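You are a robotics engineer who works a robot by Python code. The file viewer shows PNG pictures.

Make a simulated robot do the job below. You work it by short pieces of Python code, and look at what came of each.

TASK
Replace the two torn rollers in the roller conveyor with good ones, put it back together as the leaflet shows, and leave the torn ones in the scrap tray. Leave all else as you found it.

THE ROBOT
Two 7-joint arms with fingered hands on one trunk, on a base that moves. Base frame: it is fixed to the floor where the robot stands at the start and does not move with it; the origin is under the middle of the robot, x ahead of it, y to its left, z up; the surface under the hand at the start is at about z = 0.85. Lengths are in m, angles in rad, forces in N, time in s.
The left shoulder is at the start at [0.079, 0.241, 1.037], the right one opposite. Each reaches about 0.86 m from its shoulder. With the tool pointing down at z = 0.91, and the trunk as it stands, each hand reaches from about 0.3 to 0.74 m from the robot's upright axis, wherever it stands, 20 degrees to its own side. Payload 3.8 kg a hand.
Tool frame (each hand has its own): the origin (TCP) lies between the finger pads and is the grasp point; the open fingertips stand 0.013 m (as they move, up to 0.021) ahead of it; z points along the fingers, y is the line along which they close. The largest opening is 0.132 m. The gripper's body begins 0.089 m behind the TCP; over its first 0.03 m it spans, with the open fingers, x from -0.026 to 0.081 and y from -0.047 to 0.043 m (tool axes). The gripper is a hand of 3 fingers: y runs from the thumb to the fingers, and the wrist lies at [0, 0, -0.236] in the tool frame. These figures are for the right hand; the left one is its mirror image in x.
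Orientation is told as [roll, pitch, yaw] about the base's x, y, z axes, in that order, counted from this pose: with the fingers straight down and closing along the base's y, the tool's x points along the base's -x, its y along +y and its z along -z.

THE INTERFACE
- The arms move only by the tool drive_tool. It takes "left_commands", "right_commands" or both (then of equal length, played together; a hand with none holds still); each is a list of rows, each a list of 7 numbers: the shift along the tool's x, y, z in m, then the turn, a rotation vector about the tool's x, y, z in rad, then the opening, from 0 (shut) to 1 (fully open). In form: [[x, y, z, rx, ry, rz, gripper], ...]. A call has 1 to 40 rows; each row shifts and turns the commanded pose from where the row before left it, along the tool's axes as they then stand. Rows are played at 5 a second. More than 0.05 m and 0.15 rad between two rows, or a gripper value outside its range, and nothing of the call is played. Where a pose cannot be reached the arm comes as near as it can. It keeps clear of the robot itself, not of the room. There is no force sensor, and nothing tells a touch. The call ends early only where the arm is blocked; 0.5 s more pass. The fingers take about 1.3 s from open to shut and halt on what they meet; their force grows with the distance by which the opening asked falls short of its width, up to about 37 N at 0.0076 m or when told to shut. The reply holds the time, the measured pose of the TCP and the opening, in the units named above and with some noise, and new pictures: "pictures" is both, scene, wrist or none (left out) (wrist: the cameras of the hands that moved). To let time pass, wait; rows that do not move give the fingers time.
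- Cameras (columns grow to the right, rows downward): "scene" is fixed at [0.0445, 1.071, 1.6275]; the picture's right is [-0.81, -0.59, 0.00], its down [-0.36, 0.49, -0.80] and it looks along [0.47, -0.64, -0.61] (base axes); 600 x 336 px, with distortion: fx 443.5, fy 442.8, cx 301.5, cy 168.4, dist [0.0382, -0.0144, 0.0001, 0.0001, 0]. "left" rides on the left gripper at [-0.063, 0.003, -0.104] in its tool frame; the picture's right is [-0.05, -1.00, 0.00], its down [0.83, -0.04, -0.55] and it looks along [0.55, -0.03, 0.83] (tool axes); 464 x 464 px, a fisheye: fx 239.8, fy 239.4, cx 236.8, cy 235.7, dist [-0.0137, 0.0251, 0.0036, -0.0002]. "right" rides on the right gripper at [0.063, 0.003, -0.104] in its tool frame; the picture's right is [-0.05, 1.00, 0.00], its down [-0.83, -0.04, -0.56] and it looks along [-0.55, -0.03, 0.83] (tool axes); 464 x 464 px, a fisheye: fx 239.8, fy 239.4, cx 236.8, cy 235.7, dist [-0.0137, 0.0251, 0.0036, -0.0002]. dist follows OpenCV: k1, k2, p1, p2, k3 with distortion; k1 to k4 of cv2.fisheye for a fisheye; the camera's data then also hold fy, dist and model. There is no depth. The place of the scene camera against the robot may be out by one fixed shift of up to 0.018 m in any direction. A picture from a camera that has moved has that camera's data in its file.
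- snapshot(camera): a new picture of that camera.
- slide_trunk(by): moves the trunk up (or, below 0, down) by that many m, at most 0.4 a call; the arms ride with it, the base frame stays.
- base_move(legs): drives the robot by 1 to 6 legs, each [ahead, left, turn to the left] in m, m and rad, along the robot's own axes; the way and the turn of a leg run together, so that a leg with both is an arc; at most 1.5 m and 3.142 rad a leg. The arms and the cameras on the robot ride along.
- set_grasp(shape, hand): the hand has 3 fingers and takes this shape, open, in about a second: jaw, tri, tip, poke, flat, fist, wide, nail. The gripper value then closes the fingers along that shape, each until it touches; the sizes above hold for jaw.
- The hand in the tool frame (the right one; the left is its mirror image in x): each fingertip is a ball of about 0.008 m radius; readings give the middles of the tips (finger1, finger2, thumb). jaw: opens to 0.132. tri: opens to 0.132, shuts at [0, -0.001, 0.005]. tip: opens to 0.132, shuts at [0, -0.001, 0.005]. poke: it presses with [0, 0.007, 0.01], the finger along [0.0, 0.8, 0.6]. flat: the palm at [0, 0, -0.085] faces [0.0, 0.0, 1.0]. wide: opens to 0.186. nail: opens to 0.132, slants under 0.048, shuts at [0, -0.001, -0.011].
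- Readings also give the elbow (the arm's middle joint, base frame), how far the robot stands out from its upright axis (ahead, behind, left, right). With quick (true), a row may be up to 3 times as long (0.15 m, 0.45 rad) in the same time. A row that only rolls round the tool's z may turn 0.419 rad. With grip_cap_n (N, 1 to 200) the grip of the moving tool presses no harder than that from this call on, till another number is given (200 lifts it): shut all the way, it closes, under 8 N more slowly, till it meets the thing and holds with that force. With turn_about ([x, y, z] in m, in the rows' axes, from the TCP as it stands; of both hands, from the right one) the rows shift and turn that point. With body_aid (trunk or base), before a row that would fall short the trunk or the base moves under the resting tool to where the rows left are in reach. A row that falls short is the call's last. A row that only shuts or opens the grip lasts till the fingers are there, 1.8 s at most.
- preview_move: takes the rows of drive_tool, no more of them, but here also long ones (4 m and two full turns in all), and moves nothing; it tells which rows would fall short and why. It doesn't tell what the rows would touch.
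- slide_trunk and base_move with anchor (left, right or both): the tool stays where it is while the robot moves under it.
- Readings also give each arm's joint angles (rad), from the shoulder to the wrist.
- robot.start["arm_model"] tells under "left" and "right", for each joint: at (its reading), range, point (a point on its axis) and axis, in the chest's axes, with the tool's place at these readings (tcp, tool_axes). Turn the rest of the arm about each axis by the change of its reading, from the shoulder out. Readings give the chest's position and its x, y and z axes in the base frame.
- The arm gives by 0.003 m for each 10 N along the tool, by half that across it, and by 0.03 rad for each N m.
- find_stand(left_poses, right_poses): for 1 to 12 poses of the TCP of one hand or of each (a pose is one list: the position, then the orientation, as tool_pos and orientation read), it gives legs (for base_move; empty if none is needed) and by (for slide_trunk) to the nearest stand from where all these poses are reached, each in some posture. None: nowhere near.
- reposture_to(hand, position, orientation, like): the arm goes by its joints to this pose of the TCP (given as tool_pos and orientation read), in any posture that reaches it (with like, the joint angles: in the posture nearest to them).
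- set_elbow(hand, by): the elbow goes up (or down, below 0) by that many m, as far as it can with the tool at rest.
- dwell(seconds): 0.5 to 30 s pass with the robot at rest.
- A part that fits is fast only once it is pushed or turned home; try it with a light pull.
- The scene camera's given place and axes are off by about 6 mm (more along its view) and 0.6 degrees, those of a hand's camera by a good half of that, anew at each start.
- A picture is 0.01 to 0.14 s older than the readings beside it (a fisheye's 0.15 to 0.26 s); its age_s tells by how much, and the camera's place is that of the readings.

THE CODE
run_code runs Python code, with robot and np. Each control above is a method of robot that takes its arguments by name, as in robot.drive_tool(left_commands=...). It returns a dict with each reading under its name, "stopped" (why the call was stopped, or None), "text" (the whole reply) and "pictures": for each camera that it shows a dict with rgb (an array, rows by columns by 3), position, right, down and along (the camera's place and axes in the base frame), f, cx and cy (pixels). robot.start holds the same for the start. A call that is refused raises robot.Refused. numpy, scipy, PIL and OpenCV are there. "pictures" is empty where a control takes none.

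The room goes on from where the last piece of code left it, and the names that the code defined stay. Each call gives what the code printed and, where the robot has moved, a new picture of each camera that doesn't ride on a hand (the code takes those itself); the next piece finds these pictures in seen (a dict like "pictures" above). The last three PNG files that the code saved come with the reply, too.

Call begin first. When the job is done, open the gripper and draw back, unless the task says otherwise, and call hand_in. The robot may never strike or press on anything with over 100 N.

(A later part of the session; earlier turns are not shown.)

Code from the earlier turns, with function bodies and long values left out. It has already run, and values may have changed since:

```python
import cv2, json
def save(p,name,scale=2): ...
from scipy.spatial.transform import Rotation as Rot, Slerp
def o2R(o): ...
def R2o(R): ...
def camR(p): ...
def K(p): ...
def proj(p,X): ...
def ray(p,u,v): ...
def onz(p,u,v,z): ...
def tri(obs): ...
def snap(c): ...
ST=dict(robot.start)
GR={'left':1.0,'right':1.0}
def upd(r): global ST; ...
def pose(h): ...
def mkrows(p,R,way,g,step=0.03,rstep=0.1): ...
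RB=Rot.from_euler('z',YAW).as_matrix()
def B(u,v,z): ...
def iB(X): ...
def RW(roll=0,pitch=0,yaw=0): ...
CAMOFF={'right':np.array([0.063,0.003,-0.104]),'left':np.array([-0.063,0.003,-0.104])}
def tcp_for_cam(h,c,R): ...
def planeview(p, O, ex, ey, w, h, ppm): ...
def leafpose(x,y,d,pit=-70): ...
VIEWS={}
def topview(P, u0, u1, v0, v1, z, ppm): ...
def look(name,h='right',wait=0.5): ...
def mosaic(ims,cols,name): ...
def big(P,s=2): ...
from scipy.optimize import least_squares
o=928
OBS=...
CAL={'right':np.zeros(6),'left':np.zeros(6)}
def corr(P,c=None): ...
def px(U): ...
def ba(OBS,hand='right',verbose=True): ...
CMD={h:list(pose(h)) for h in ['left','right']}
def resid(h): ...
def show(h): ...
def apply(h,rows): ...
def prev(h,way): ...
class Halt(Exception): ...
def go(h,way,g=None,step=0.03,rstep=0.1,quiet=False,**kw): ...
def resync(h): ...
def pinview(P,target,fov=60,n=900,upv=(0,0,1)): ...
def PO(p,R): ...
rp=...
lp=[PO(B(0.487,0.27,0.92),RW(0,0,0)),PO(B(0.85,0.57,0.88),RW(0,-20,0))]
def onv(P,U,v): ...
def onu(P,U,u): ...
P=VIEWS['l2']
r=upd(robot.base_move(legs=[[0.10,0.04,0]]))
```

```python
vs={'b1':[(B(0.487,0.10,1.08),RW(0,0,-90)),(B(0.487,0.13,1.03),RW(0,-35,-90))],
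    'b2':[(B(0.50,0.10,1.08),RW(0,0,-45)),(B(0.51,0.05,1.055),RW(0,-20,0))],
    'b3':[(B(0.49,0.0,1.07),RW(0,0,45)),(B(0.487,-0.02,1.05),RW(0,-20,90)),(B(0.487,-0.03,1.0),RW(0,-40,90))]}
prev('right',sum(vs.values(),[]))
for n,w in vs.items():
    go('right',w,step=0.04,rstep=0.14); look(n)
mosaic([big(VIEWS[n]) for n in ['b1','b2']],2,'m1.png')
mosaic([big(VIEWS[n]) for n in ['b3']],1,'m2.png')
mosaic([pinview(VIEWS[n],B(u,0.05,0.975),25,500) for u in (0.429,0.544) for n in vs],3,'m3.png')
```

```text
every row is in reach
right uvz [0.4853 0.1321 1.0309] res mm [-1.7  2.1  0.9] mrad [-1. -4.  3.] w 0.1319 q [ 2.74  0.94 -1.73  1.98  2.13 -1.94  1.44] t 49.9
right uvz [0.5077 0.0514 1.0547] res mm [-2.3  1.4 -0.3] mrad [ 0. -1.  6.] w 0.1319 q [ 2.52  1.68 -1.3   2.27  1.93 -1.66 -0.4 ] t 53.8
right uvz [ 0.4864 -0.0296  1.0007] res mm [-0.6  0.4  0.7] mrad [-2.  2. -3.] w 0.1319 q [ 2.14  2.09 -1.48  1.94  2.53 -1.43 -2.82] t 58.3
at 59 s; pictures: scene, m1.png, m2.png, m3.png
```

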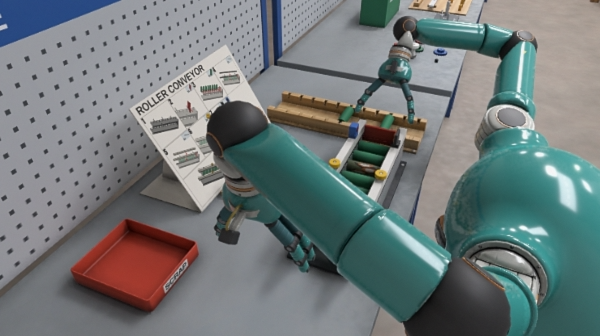

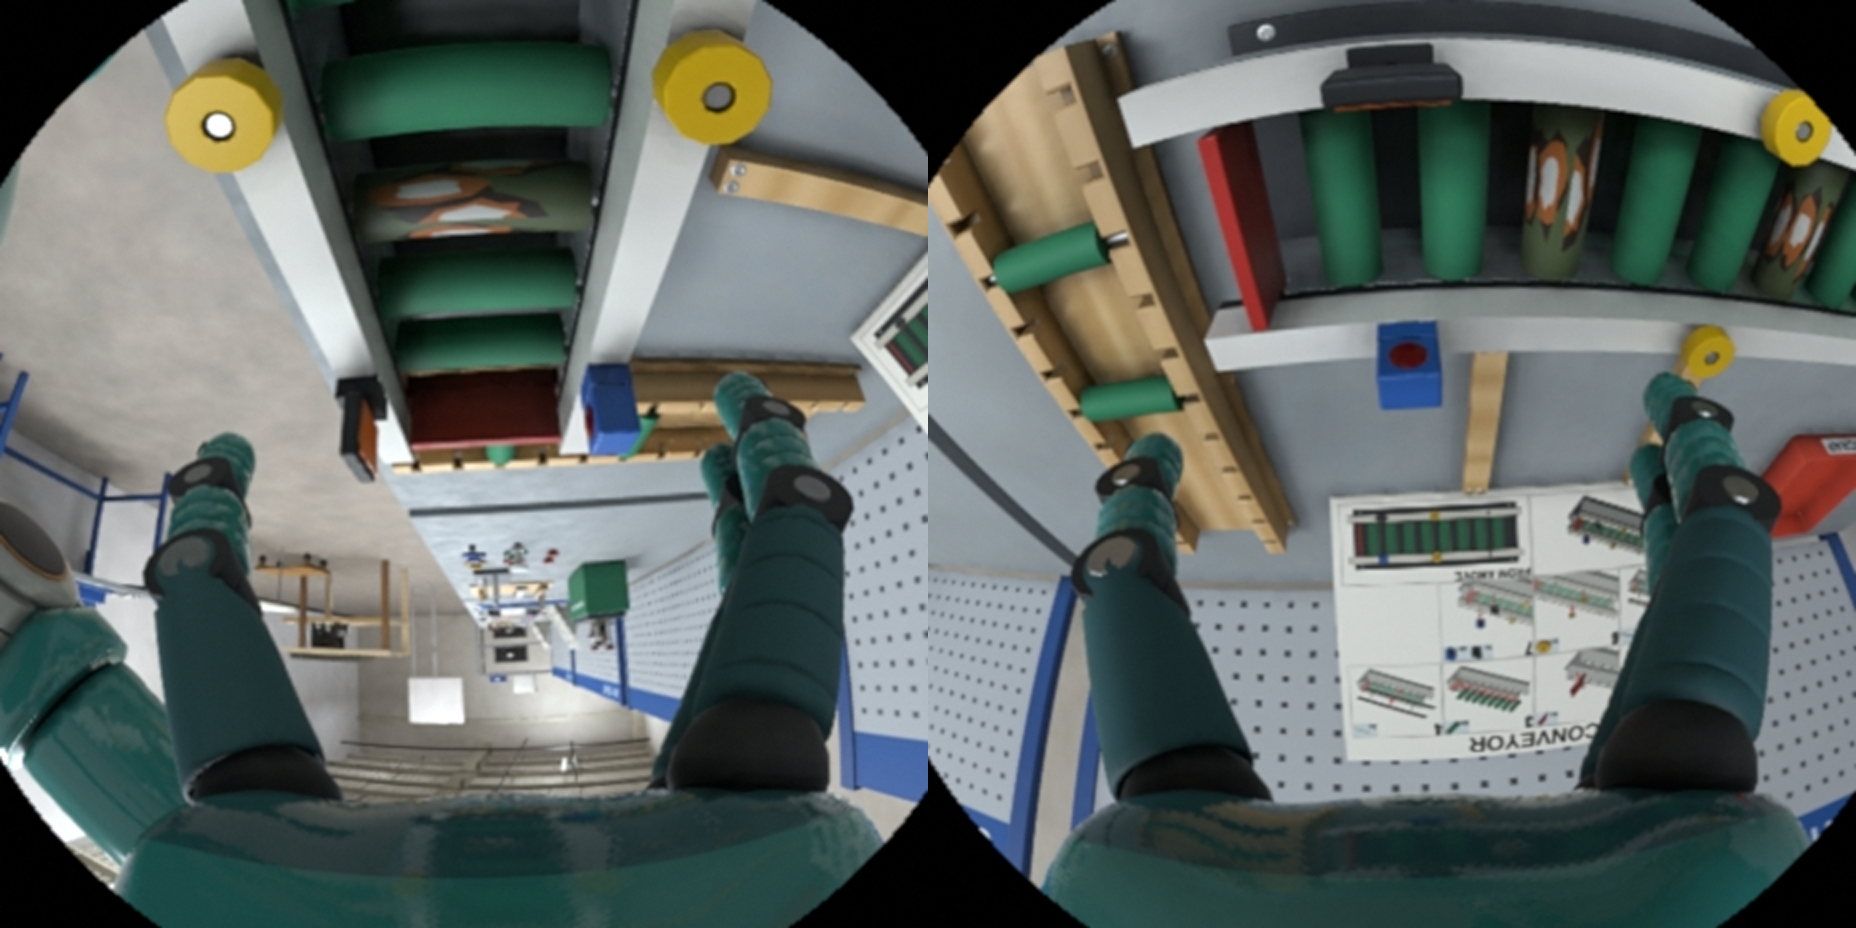

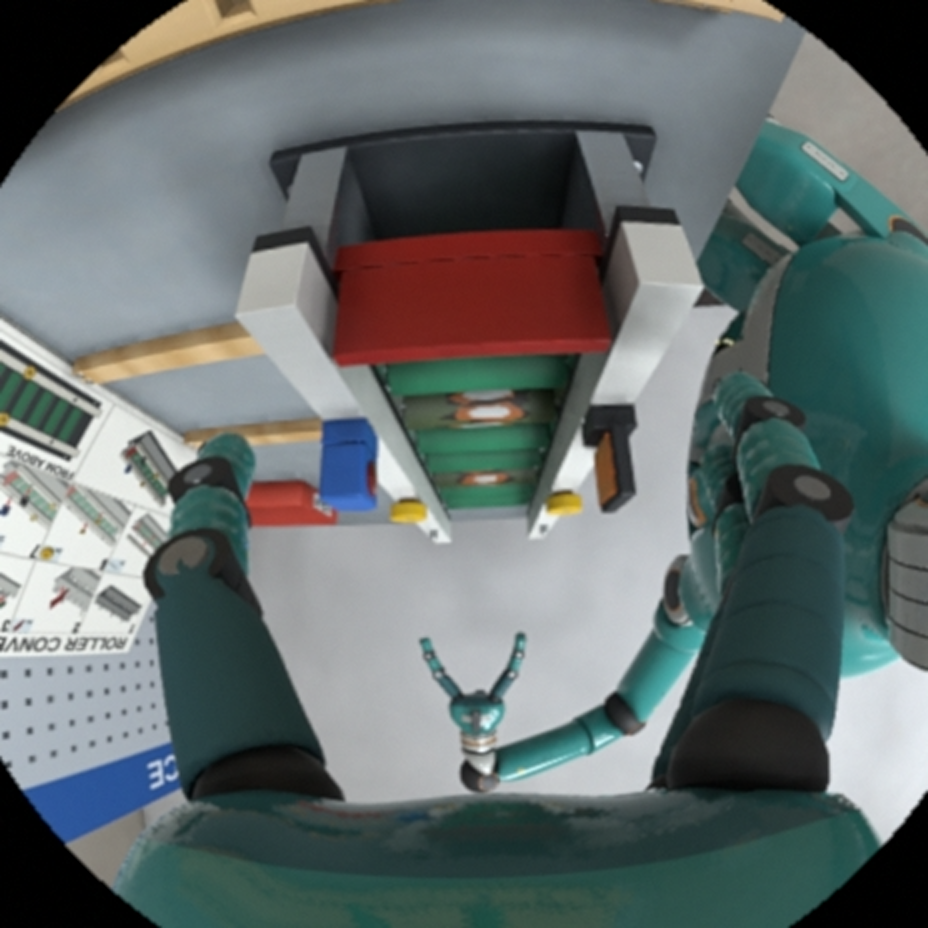

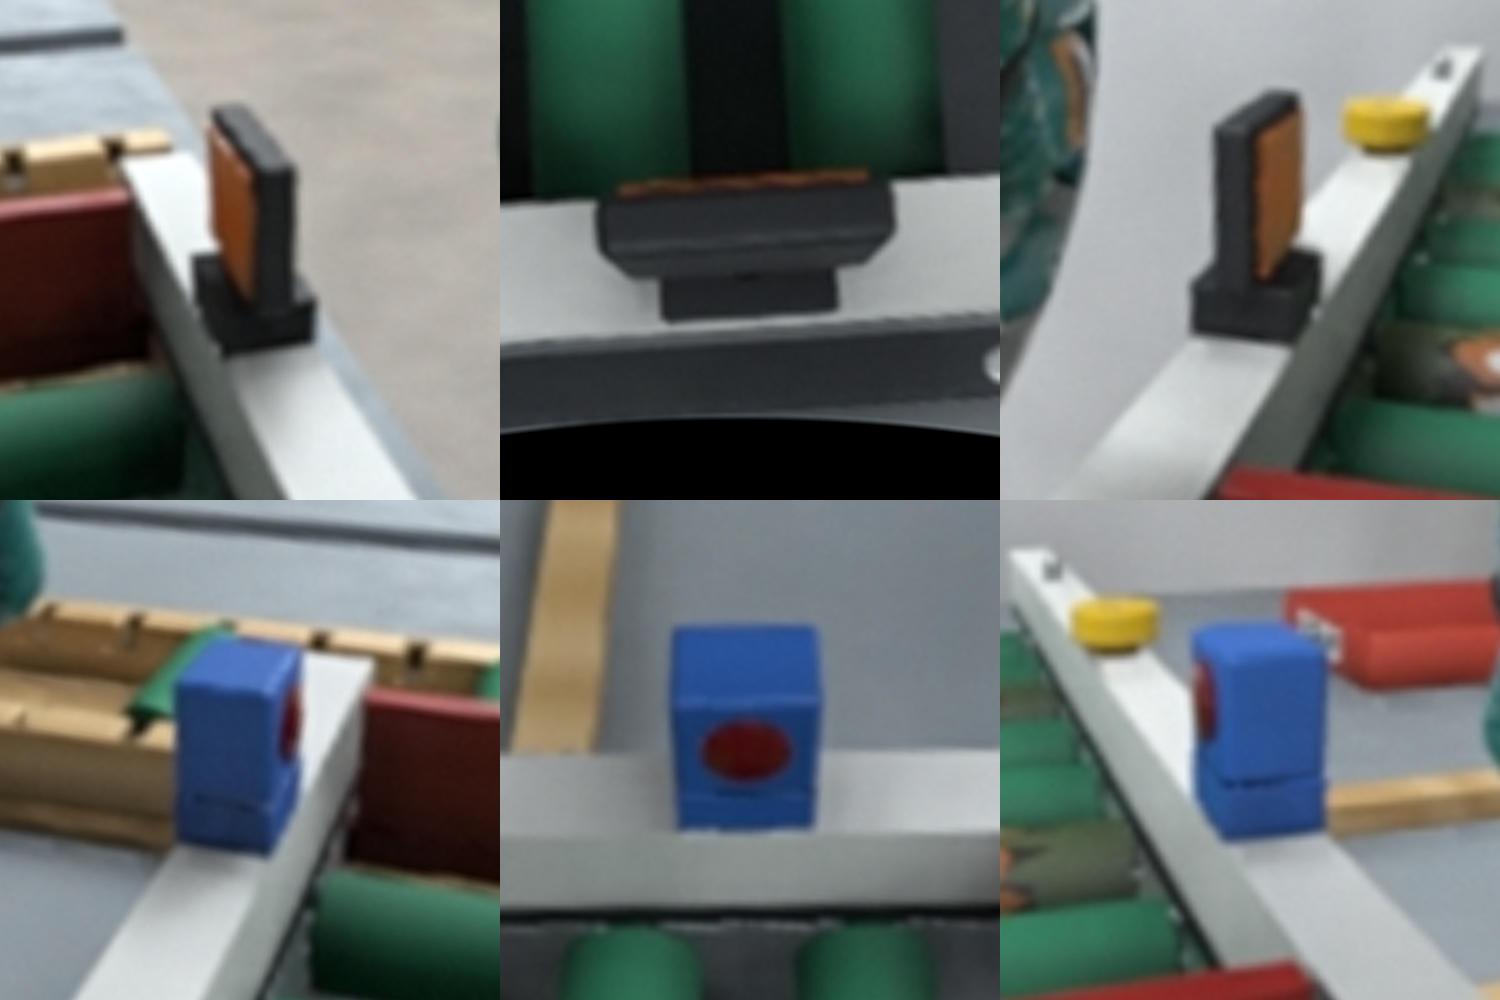

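```python
OBS['b1']=dict(KN=(219,125),KF=(718,96),BRb=(738,171),BRa=(733,187))
OBS['b2']=dict(KN=(1804-o,131),KF=(1712-o,358),SR=(1266-o,33),NRo=(1118-o,96),NRi=(1134-o,147),FRi=(1206-o,342),FRo=(1218-o,371))
OBS['b3']=dict(FRo=(238,315),FRi=(294,305),NRi=(641,283),NRo=(702,286),FLo=(434,544),FLi=(451,542),NLi=(529,539),NLo=(544,538))
OBS['r1']=dict(NRo=(166,221),NRi=(204,210),FRi=(436,167),FRo=(490,165))
def corr2(P,c,d):
    Q=corr(P,c); Q['position']=Q['position']+d[:3]
    Q['right'],Q['down'],Q['along']=(Rot.from_rotvec(d[3:]).as_matrix()@camR(Q)).T; return Q
DV={}
def ba2(OBS,hand='right',sp=0.0008,sr=0.0015,fixed=None):
    names=sorted({k for v in OBS.values() for k in v}); vs=list(OBS); nv=len(vs)
    X0=[B(*fixed[n]) if fixed and n in fixed else tri([(VIEWS[v],*px(OBS[v][n])) for v in OBS if n in OBS[v]])[0] for n in names]
    def res(x,raw=False):
        out=[]; D=x[6:6+6*nv].reshape(-1,6); X=x[6+6*nv:].reshape(-1,3)
        for v,d in zip(vs,D):
            Q=corr2(VIEWS[v],x[:6],d); ks=list(OBS[v])
            out+=list((proj(Q,X[[names.index(k) for k in ks]])-np.array([px(OBS[v][k]) for k in ks])).ravel()/0.35)
        if raw: return np.array(out)*0.35
        if fixed:
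            for n,Xi in zip(names,X):
                if n in fixed: out+=list((Xi-B(*fixed[n]))/0.0004)
        return np.r_[out,x[:3]/0.003,x[3:6]/0.006,(D[:,:3]/sp).ravel(),(D[:,3:]/sr).ravel()]
    x0=np.r_[np.zeros(6+6*nv),np.ravel(X0)]
    s=least_squares(res,x0,x_scale=0.001)
    print('rms',np.sqrt(np.mean(res(s.x,True)**2)))
    C=np.linalg.inv(s.jac.T@s.jac)
    print('cal',s.x[:6],'sd',np.sqrt(np.diag(C))[:6])
    D=s.x[6:6+6*nv].reshape(-1,6)
    for v,d in zip(vs,D):
        DV[v]=d; P=VIEWS[v]; print(v,np.round(d*1000,1),' tool-cam',np.round((P['tcp']+P['R']@CAMOFF[hand]-P['position'])*1000,1))
    PT={n:iB(X) for n,X in zip(names,s.x[6+6*nv:].reshape(-1,3))}
    for n in names: print(n,PT[n])
    return s.x[:6],PT
CAL['right'],PT=ba2(OBS)
```

```text
rms 0.3888211584649947
cal [ 0.002  -0.0023 -0.0004 -0.0036  0.0022  0.0052] sd [0.0004 0.0004 0.0011 0.0012 0.0017 0.0018]
a1 [ 0.8  0.4 -0.3  1.3 -3.2 -0.2]  tool-cam [0.7 1.  0.2]
a2 [ 0.1  0.2  0.2 -1.1  0.1  1.3]  tool-cam [ 0.5  0.3 -1.4]
a3 [-0.1 -0.1 -0.4  1.   0.5 -0.6]  tool-cam [ 0.7  1.7 -1. ]
a4 [ 0.3  0.2  1.2 -1.   0.2  1.5]  tool-cam [ 0.2 -0.1 -0.8]
a5 [ 0.3  0.1 -0.4  0.3 -0.2  0.5]  tool-cam [2.4 0.1 0.6]
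a6 [-0.6  0.3  1.2  0.7 -0.2 -3.8]  tool-cam [-0.5  0.6  1.6]
a7 [-0.5 -0.3  0.  -2.1  1.  -0.6]  tool-cam [-0.2  0.4  0.7]
b1 [-0.1 -1.1  0.4  1.   1.4  0.7]  tool-cam [-0.8 -0.4  0.7]
b2 [ 0.1  0.1 -1.5  0.9  1.2 -0.3]  tool-cam [ 0.3  0.5 -1.5]
b3 [-0.3 -0.9 -0.4 -1.5 -0.6  0.6]  tool-cam [ 0.8 -2.  -0.8]
r1 [ 0.1  1.  -0.   0.7 -0.1  0.6]  tool-cam [ 2.3 -1.2  0.5]
BLa [0.6278 0.2858 0.8661]
BLb [0.6271 0.2964 0.8678]
BRa [0.6293 0.1062 0.8656]
BRb [0.6287 0.118  0.866 ]
FLi [0.5338 0.447  0.9567]
FLo [0.5545 0.448  0.9574]
FRi [ 0.5353 -0.0426  0.9579]
FRo [ 0.555  -0.0428  0.9582]
KF [0.5445 0.2013 0.9726]
KN [0.4288 0.2007 0.9726]
NLi [0.4372 0.4479 0.9573]
NLo [0.418  0.4466 0.9577]
NRi [ 0.4397 -0.043   0.9578]
NRo [ 0.4198 -0.0432  0.9574]
SL [0.4077 0.41   0.8615]
SR [ 0.4106 -0.0085  0.8618]
at 59 s; pictures: none, as the robot has not moved
```

```python
def CV(n):
    P=VIEWS[n]; return corr2(P,CAL[P['hand']],DV.get(n,np.zeros(6)))
def grid(im,a0,a1,b0,b1,ppm,lab='',step=0.01):
    # a runs along columns (a0 at left), b along rows (b0 at top)
    im=np.ascontiguousarray(im); H,W=im.shape[:2]
    for a in np.arange(np.ceil(min(a0,a1)/step-1e-6),np.floor(max(a0,a1)/step+1e-6)+1)*step:
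        x=int(round(abs(a-a0)*ppm)); cv2.line(im,(x,H-10),(x,H),(255,0,255),1); cv2.putText(im,'%d'%round(a*1000),(x-14,H-13),0,0.38,(255,0,255),1)
        for b in np.arange(np.ceil(min(b0,b1)/step-1e-6),np.floor(max(b0,b1)/step+1e-6)+1)*step:
            y=int(round(abs(b-b0)*ppm)); cv2.drawMarker(im,(x,y),(255,0,255),cv2.MARKER_CROSS,5,1)
    for b in np.arange(np.ceil(min(b0,b1)/step-1e-6),np.floor(max(b0,b1)/step+1e-6)+1)*step:
        y=int(round(abs(b-b0)*ppm)); cv2.putText(im,'%d'%round(b*1000),(2,y+4),0,0.38,(255,0,255),1)
    cv2.putText(im,lab,(40,16),0,0.55,(0,255,255),2)
    return im
def tv(n,u,v,z,du=0.025,dv=None,ppm=8000,step=0.01):
    dv=dv or du; P=CV(n)
    return grid(topview(P,u-du,u+du,v-dv,v+dv,z,ppm),v+dv,v-dv,u+du,u-du,ppm,n+' z%.3f'%z,step)
def sv_v(n,u,v,z,du=0.025,dz=None,ppm=8000,step=0.01):
    # plane v=const, u to the right
    dz=dz or du; P=CV(n)
    return grid(planeview(P,B(u-du,v,z+dz),RB[:,0],-RB[:,2],2*du,2*dz,ppm),u-du,u+du,z+dz,z-dz,ppm,n+' v%.3f'%v,step)
def sv_u(n,u,v,z,dv=0.025,dz=None,ppm=8000,step=0.01):
    dz=dz or dv; P=CV(n)
    return grid(planeview(P,B(u,v+dv,z+dz),-RB[:,1],-RB[:,2],2*dv,2*dz,ppm),v+dv,v-dv,z+dz,z-dz,ppm,n+' u%.3f'%u,step)
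mosaic([tv(n,0.545,0.05,0.994) for n in ['a4','a5','a6','b2']]+[tv(n,0.43,0.05,1.000) for n in ['a4','a5','a6','b2']],4,'m1.png')
mosaic([sv_v('b3',0.545,0.038,0.98,0.03),sv_v('b1',0.545,0.062,0.98,0.03),sv_u('b2',0.535,0.05,0.98,0.03),sv_v('b3',0.43,0.033,0.98,0.03),sv_v('b1',0.43,0.067,0.98,0.03),sv_u('a1',0.433,0.05,0.98,0.03)],3,'m2.png')
```

```text
at 59 s; pictures: m1.png, m2.png
```

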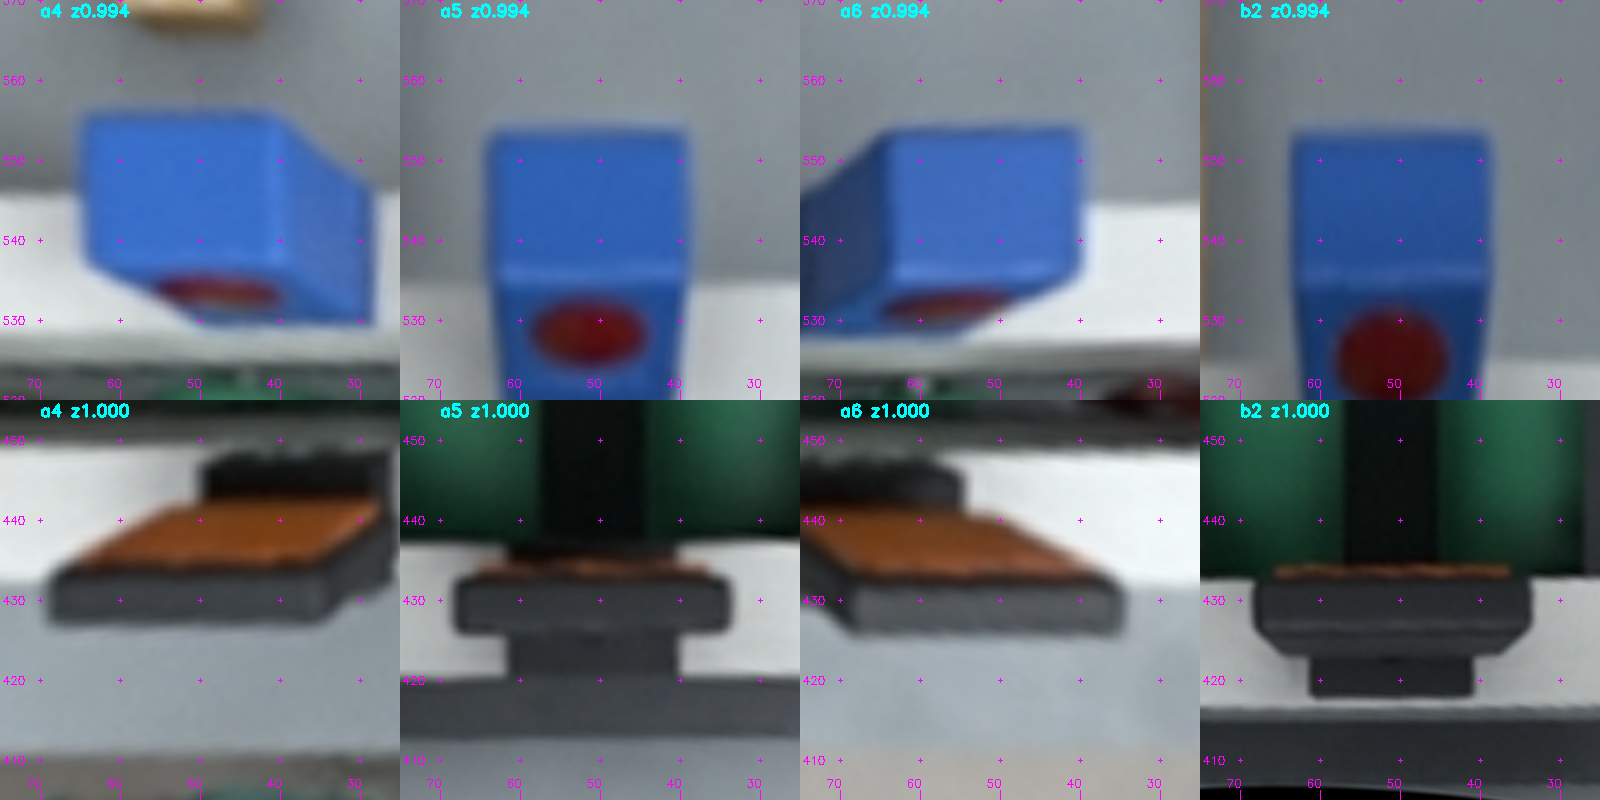

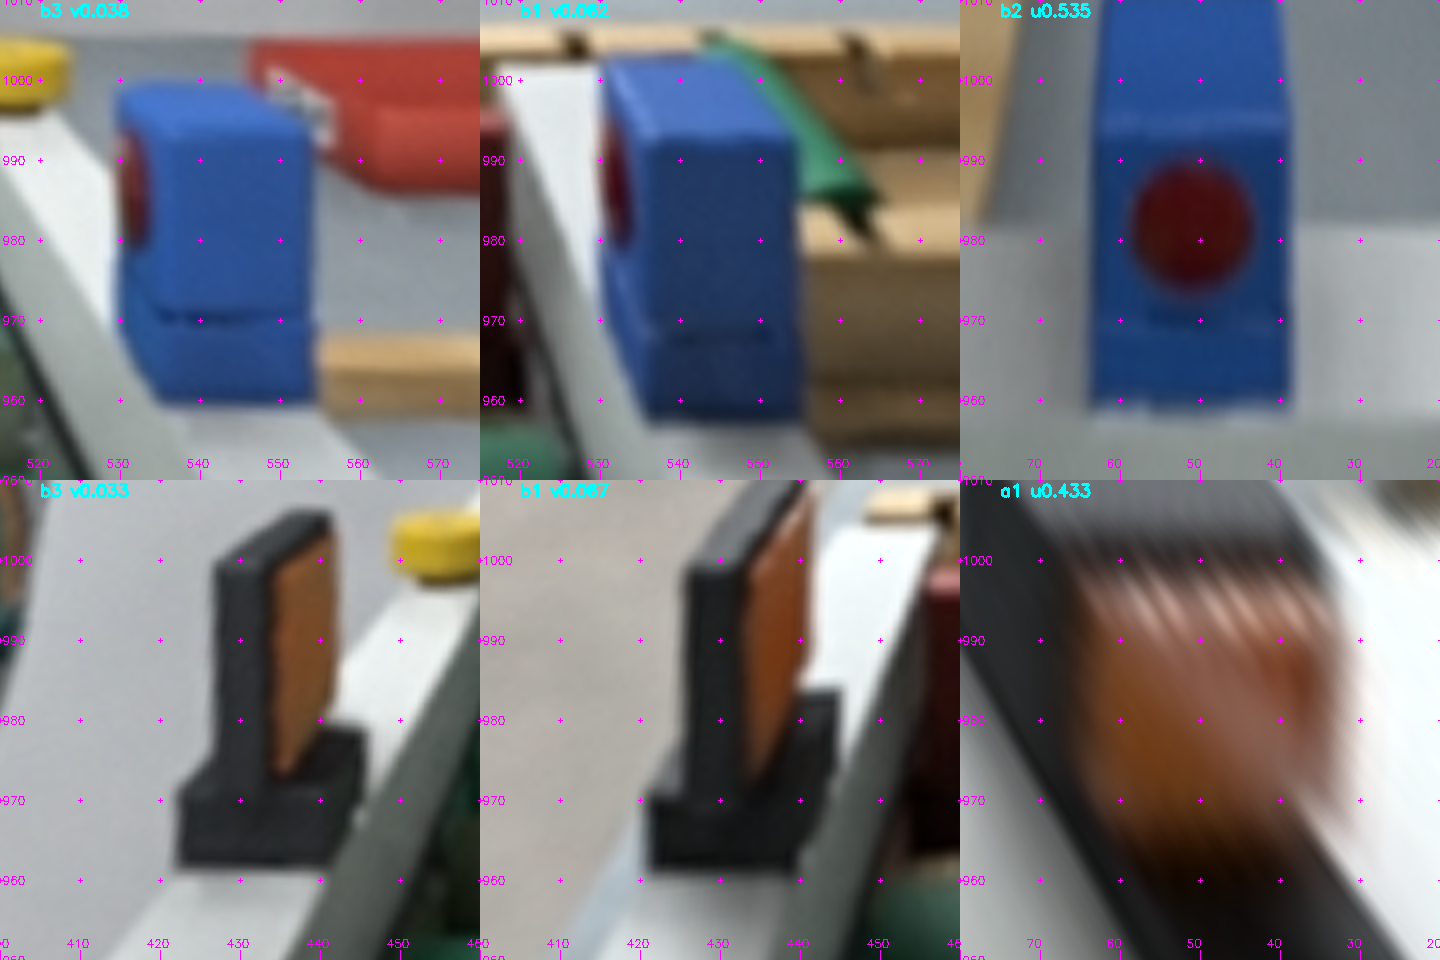

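```python
go('right',[(B(0.487,-0.02,1.06),RW(0,-20,90)),(B(0.53,0.02,1.07),RW(0,0,60)),(B(0.55,0.05,1.07),RW(0,0,0))],step=0.04,rstep=0.14)
def grip(h,g,n=1,**kw):
    GR[h]=g
    r=upd(robot.drive_tool(**{h+'_commands':[[0,0,0,0,0,0,float(g)]]*n},pictures='none',**kw))
    print(h,'g',round(g,3),'w',ST[h+'_gripper_width'],'tips',np.round(np.array(ST[h+'_fingertips'])*1000,1).tolist())
    return r
ims=[]
for s in ['tri','tip','jaw']:
    upd(robot.set_grasp(shape=s,hand='right')); print(s)
    for g in [0.5,0.3,0.18,0.08]:
        grip('right',g)
        if g==0.18: ims.append(big(look('tmp'))[300:800,200:750])
mosaic(ims,3,'m1.png'); show('right')
```

```text
right uvz [0.5502 0.0507 1.0699] res mm [ 0.2  0.7 -0.1] mrad [-3.  1.  2.] w 0.1319 q [ 2.52  1.45 -1.44  1.81  2.09 -1.84 -0.61] t 62.3
tri
right g 0.5 w 0.0647 tips [[12.4, 39.9, 6.4], [-11.3, 40.0, 5.7], [0.3, -42.2, 4.1]]
right g 0.3 w 0.0376 tips [[11.5, 28.2, 6.1], [-12.5, 27.9, 7.0], [0.1, -28.7, 3.6]]
right g 0.18 w 0.0217 tips [[11.4, 17.0, 5.3], [-11.9, 16.2, 5.5], [0.1, -18.4, 3.2]]
right g 0.08 w 0.0081 tips [[11.9, 10.4, 4.5], [-11.5, 10.5, 4.1], [-0.3, -10.6, 3.2]]
tip
right g 0.5 w 0.0664 tips [[12.2, 41.1, 4.9], [-12.4, 41.2, 5.2], [0.2, -42.6, 4.4]]
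right g 0.3 w 0.0387 tips [[12.2, 26.4, 5.1], [-11.8, 27.4, 5.3], [-0.5, -28.5, 3.8]]
right g 0.18 w 0.0221 tips [[11.8, 17.9, 5.1], [-12.8, 18.1, 5.4], [0.5, -19.1, 2.8]]
right g 0.08 w 0.0107 tips [[12.2, 11.2, 5.3], [-13.5, 12.0, 4.8], [-0.1, -14.5, 4.2]]
jaw
right g 0.5 w 0.0649 tips [[11.6, 39.4, 4.7], [-11.8, 39.6, 4.7], [-0.1, -41.6, 4.2]]
right g 0.3 w 0.0397 tips [[12.1, 27.9, 5.2], [-11.6, 28.0, 5.1], [0.2, -28.0, 4.5]]
right g 0.18 w 0.0224 tips [[12.1, 18.0, 3.6], [-11.3, 18.2, 3.8], [-0.7, -16.1, 3.2]]
right g 0.08 w 0.0115 tips [[12.0, 13.8, 4.0], [-12.4, 14.6, 5.4], [-0.7, -13.8, 4.2]]
right uvz [0.5503 0.0508 1.0699] res mm [ 0.3  0.8 -0.1] mrad [-3.  1.  2.] w 0.0115 q [ 2.52  1.45 -1.44  1.81  2.09 -1.84 -0.61] t 82.9
at 83 s; pictures: scene, m1.png
```

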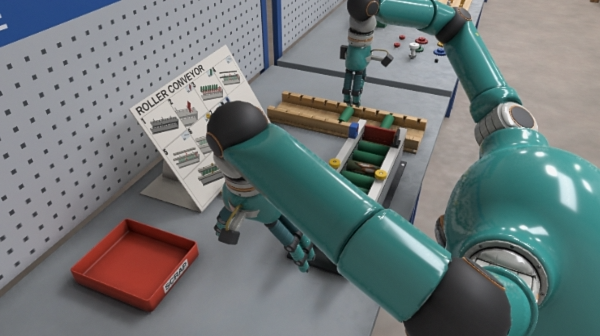

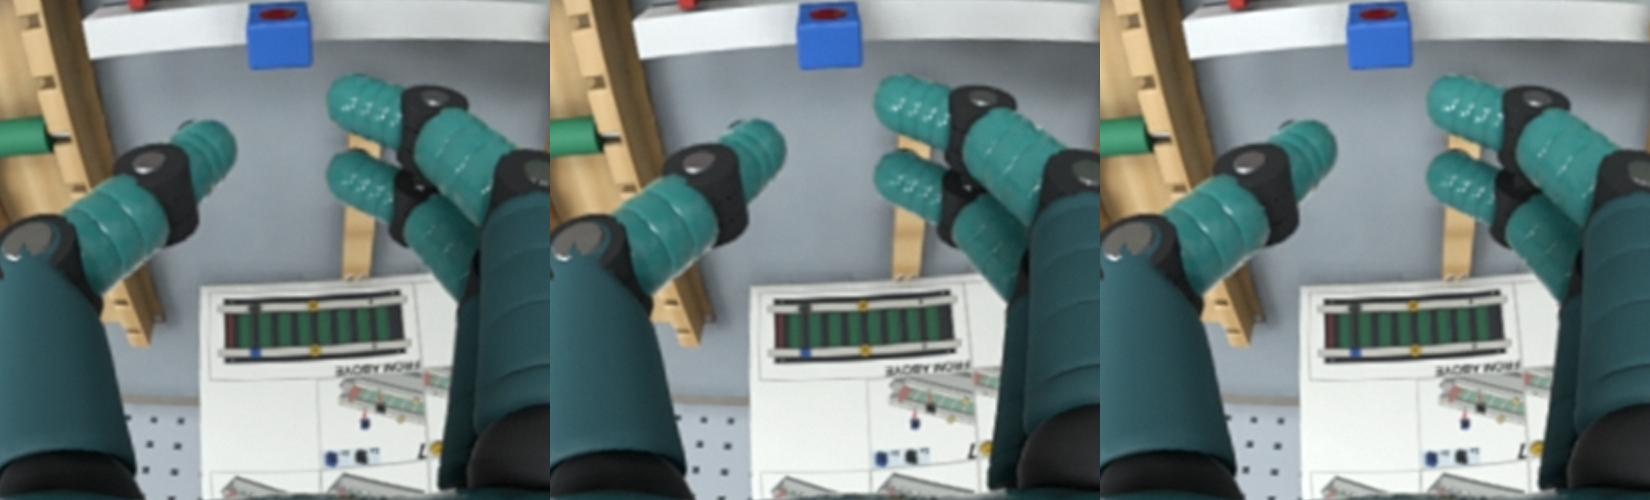

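```python
go('right',[(B(0.53,-0.25,1.04),RW(0,0,-90))],g=0.6,step=0.04,rstep=0.14); look('r2')
vs={'l3':[(B(0.49,0.42,1.08),RW(0,0,90))],
    'l4':[(B(0.49,0.24,1.06),RW(0,15,90))],
    'l5':[(B(0.52,0.26,1.07),RW(0,0,0))],
    'l6':[(B(0.50,0.28,1.07),RW(0,0,-80))],
    'l7':[(B(0.50,0.33,1.07),RW(0,0,60)),(B(0.52,0.33,1.06),RW(0,15,170))]}
prev('left',sum(vs.values(),[]))
save(VIEWS['r2'],'right.png')
```

```text
right uvz [ 0.5293 -0.2511  1.0413] res mm [-0.7 -1.1  1.3] mrad [ 6. -2. -5.] w 0.0786 q [ 2.36  1.9  -1.45  1.42  1.79 -1.98  0.07] t 85.8
left hand would fall short: row 2, 3, 4, 5, 6, 7, 8, 9, 10, 11, 12, 13, 14, 15, 16, 17, 18, 19 (row 2: joint 2 at its end (1 is at the shoulder); short by 0.016 m and 0.017 rad; another posture of the arm reaches the last pose; with body_aid the robot looks for a place from which the rows are in reach)
at 86 s; pictures: scene, right.png
```

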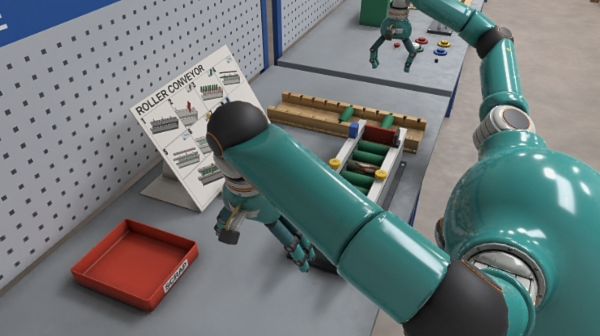

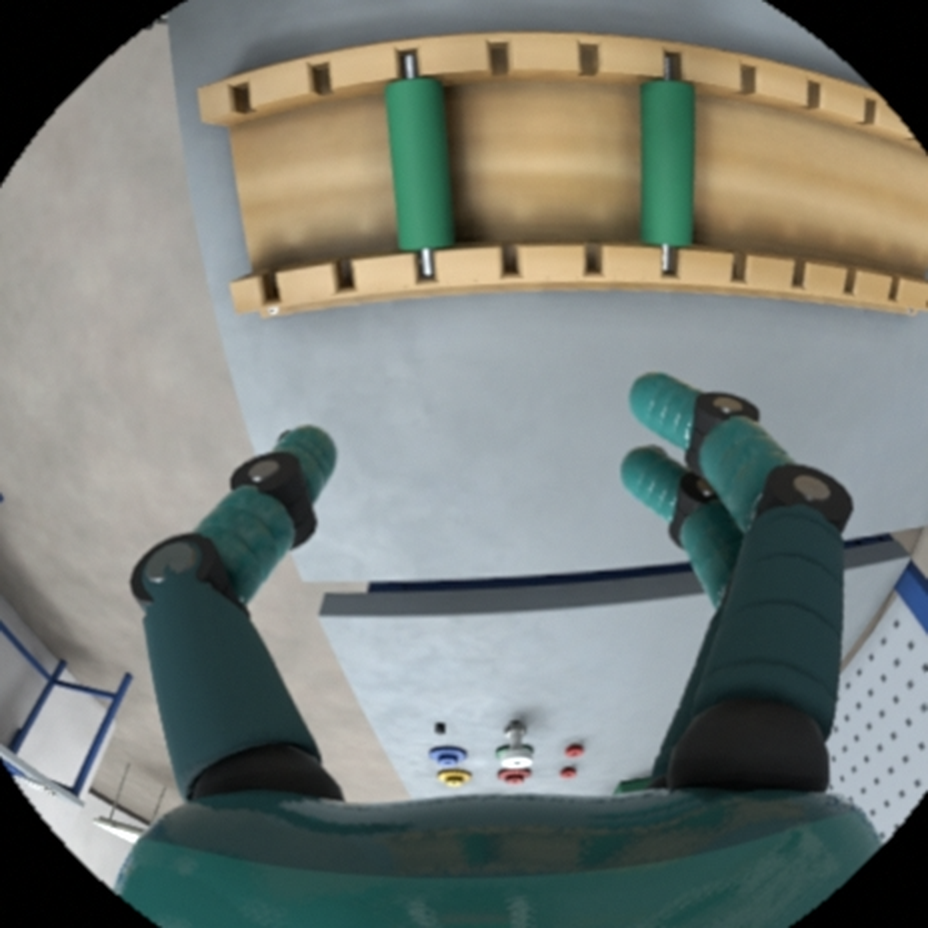

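```python
AM=robot.start['arm_model']
def fk(h,q):
    m=AM[h]; R=np.eye(3); t=np.zeros(3); pts=[]
    for a,p,q0,qi in zip(m['axis'],m['point'],m['at'],q):
        a=np.array(a)/np.linalg.norm(a); p=np.array(p); Ri=Rot.from_rotvec(a*(qi-q0)).as_matrix()
        pts.append(R@p+t)
        t=R@(p-Ri@p)+t; R=R@Ri
    C=np.array(ST['chest axes']).T; c=np.array(ST['chest position'])
    return C@(R@np.array(m['tcp'])+t)+c, C@R@np.array(m['tool_axes']).T, [C@p+c for p in pts]
for h in ['left','right']:
    p,R,pts=fk(h,ST[h+'_joint angles']); print(h,p,ST[h+'_tool_pos'],R2o(R),ST[h+'_orientation'],pts[3],ST[h+'_elbow'])
def ik(h,p,R,q0,w=0.01):
    lo,hi=np.array(AM[h]['range']).T
    def f(q):
        a,b,_=fk(h,q); return np.r_[(a-p),0.3*Rot.from_matrix(b@R.T).as_rotvec(),w*0.1*(q-q0)]
    s=least_squares(f,np.clip(q0,lo+1e-3,hi-1e-3),bounds=(lo,hi)); return s.x,np.linalg.norm(s.fun[:6])
rng=np.random.default_rng(0); lo,hi=np.array(AM['left']['range']).T
for i in range(14):
    q,e_=ik('left',B(0.50,0.52,1.08),RW(0,0,90),lo+(hi-lo)*rng.random(7))
    if e_<1e-3: print(np.round(q,2),iB(fk('left',q)[2][3]))
```

```text
left [0.3705 0.7199 1.0989] [0.3713, 0.7191, 1.0981] [-0.0035  0.171   1.7931] [-0.004, 0.171, 1.795] [0.072  0.7941 1.2625] [0.0698, 0.7912, 1.2638]
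right [ 0.5709 -0.1263  1.0421] [0.5716, -0.1273, 1.0415] [ 0.003   0.0042 -1.3501] [0.002, 0.004, -1.351] [ 0.3035 -0.1774  1.1531] [0.3056, -0.1795, 1.155]
[ 2.97  1.47 -1.86  1.95 -0.88  1.72  1.02] [0.3271 0.7555 1.2523]
[-0.32  2.36  1.46  1.78 -0.91  1.82  1.  ] [0.3276 0.7468 1.2251]
[ 0.28  2.53  0.67  1.8  -0.65  1.57  0.75] [0.2704 0.7102 1.2925]
[-0.03  2.4   1.1   1.78 -0.81  1.72  0.91] [0.3043 0.7373 1.2534]
[ 2.72 -0.36  1.55  1.95  1.02  2.01 -1.18] [0.3763 0.2863 1.1766]
[ 2.28  1.41 -0.97  1.94  2.15 -2.01 -1.91] [0.3889 0.7595 1.176 ]
[ 2.72 -0.36  1.55  1.95  1.02  2.01 -1.18] [0.3764 0.2863 1.1766]
[ 0.33  2.57  0.59  1.8  -0.61  1.54  0.71] [0.2627 0.7016 1.301 ]
[ 2.48  1.46 -1.24  1.95 -0.96  1.91  1.16] [0.3682 0.7625 1.2011]
[-0.11  2.38  1.21  1.78 -0.84  1.75  0.94] [0.3113 0.7409 1.2449]
at 86 s; pictures: none, as the robot has not moved
```

```python
pt,Rt=B(0.52,0.60,1.10),RW(0,10,90)
q1,e_=ik('left',pt,Rt,np.array([2.6,1.46,-1.4,1.95,-0.95,1.85,1.1])); print(q1,e_)
q0=np.array(ST['left_joint angles'])
for s in np.linspace(0,1,7):
    p,R,pts=fk('left',q0+(q1-q0)*s); print(iB(p),iB(pts[3]))
r=upd(robot.reposture_to(hand='left',position=[float(x) for x in pt],orientation=[float(x) for x in R2o(Rt)],like=[float(x) for x in q1]))
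CMD['left']=[pt,Rt]; show('left'); show('right')
prev('left',sum(vs.values(),[]))
```

```text
[ 2.5596  1.6762 -1.3947  1.7702 -0.9341  1.9044  0.8092] 2.0554588166347633e-06
[0.5205 0.6202 1.0989] [0.2458 0.7586 1.2625]
[0.5037 0.6673 1.1063] [0.2134 0.7917 1.2345]
[0.496  0.6884 1.0961] [0.2061 0.8174 1.198 ]
[0.4997 0.6838 1.0819] [0.2224 0.8318 1.1666]
[0.5095 0.66   1.0752] [0.2541 0.8331 1.1516]
[0.5179 0.6281 1.0811] [0.2887 0.822  1.1591]
[0.52 0.6  1.1 ] [0.3127 0.8015 1.1886]
left uvz [0.5201 0.5995 1.1011] res mm [ 0.1 -0.5  1.1] mrad [-0.  5. -2.] w 0.1316 q [ 2.48  1.67 -1.3   1.76 -0.94  1.93  0.82] t 90.7
right uvz [ 0.5295 -0.2506  1.0422] res mm [-0.5 -0.6  2.2] mrad [ 4. -2. -3.] w 0.0786 q [ 2.32  1.9  -1.4   1.42  1.79 -1.99  0.07] t 90.7
every row is in reach
at 91 s; pictures: scene
```

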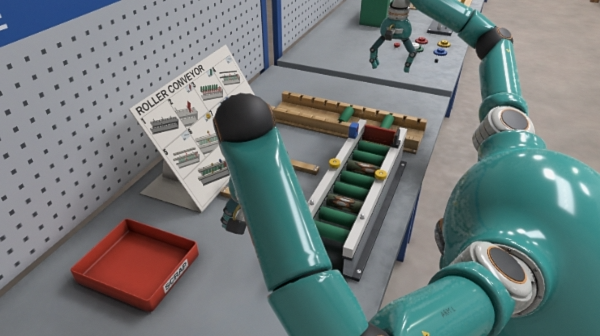

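```python
for n,w in vs.items():
    go('left',w,step=0.04,rstep=0.14); look(n,'left')
mosaic([big(VIEWS[n]) for n in ['l3','l4']],2,'m1.png')
mosaic([big(VIEWS[n]) for n in ['l5','l6']],2,'m2.png')
mosaic([big(VIEWS[n]) for n in ['l7']],1,'m3.png')
```

```text
left uvz [0.4913 0.4198 1.0796] res mm [ 1.3 -0.2 -0.4] mrad [-0.  1.  1.] w 0.1316 q [ 2.6   1.21 -1.33  1.92 -0.91  1.78  1.37] t 92.2
left uvz [0.4905 0.2403 1.0597] res mm [ 0.5  0.3 -0.3] mrad [3. 3. 1.] w 0.1316 q [ 2.56  0.85 -1.31  1.77 -0.99  1.44  1.55] t 94.1
left uvz [0.5197 0.2609 1.0694] res mm [-0.3  0.9 -0.6] mrad [-1.  0. -1.] w 0.1316 q [ 2.53  0.69 -1.22  1.53 -1.08  1.81 -0.07] t 97.4
left uvz [0.5006 0.2808 1.0691] res mm [ 0.6  0.8 -0.9] mrad [-6. -4.  2.] w 0.1316 q [ 2.49  0.75 -1.16  1.66 -1.06  1.82 -1.39] t 100.3
left uvz [0.5206 0.3299 1.0595] res mm [ 0.6 -0.1 -0.5] mrad [-4.  4.  7.] w 0.1316 q [ 2.75  1.02 -1.51  1.96 -1.1   1.49  2.91] t 107.5
at 108 s; pictures: scene, m1.png, m2.png, m3.png
```

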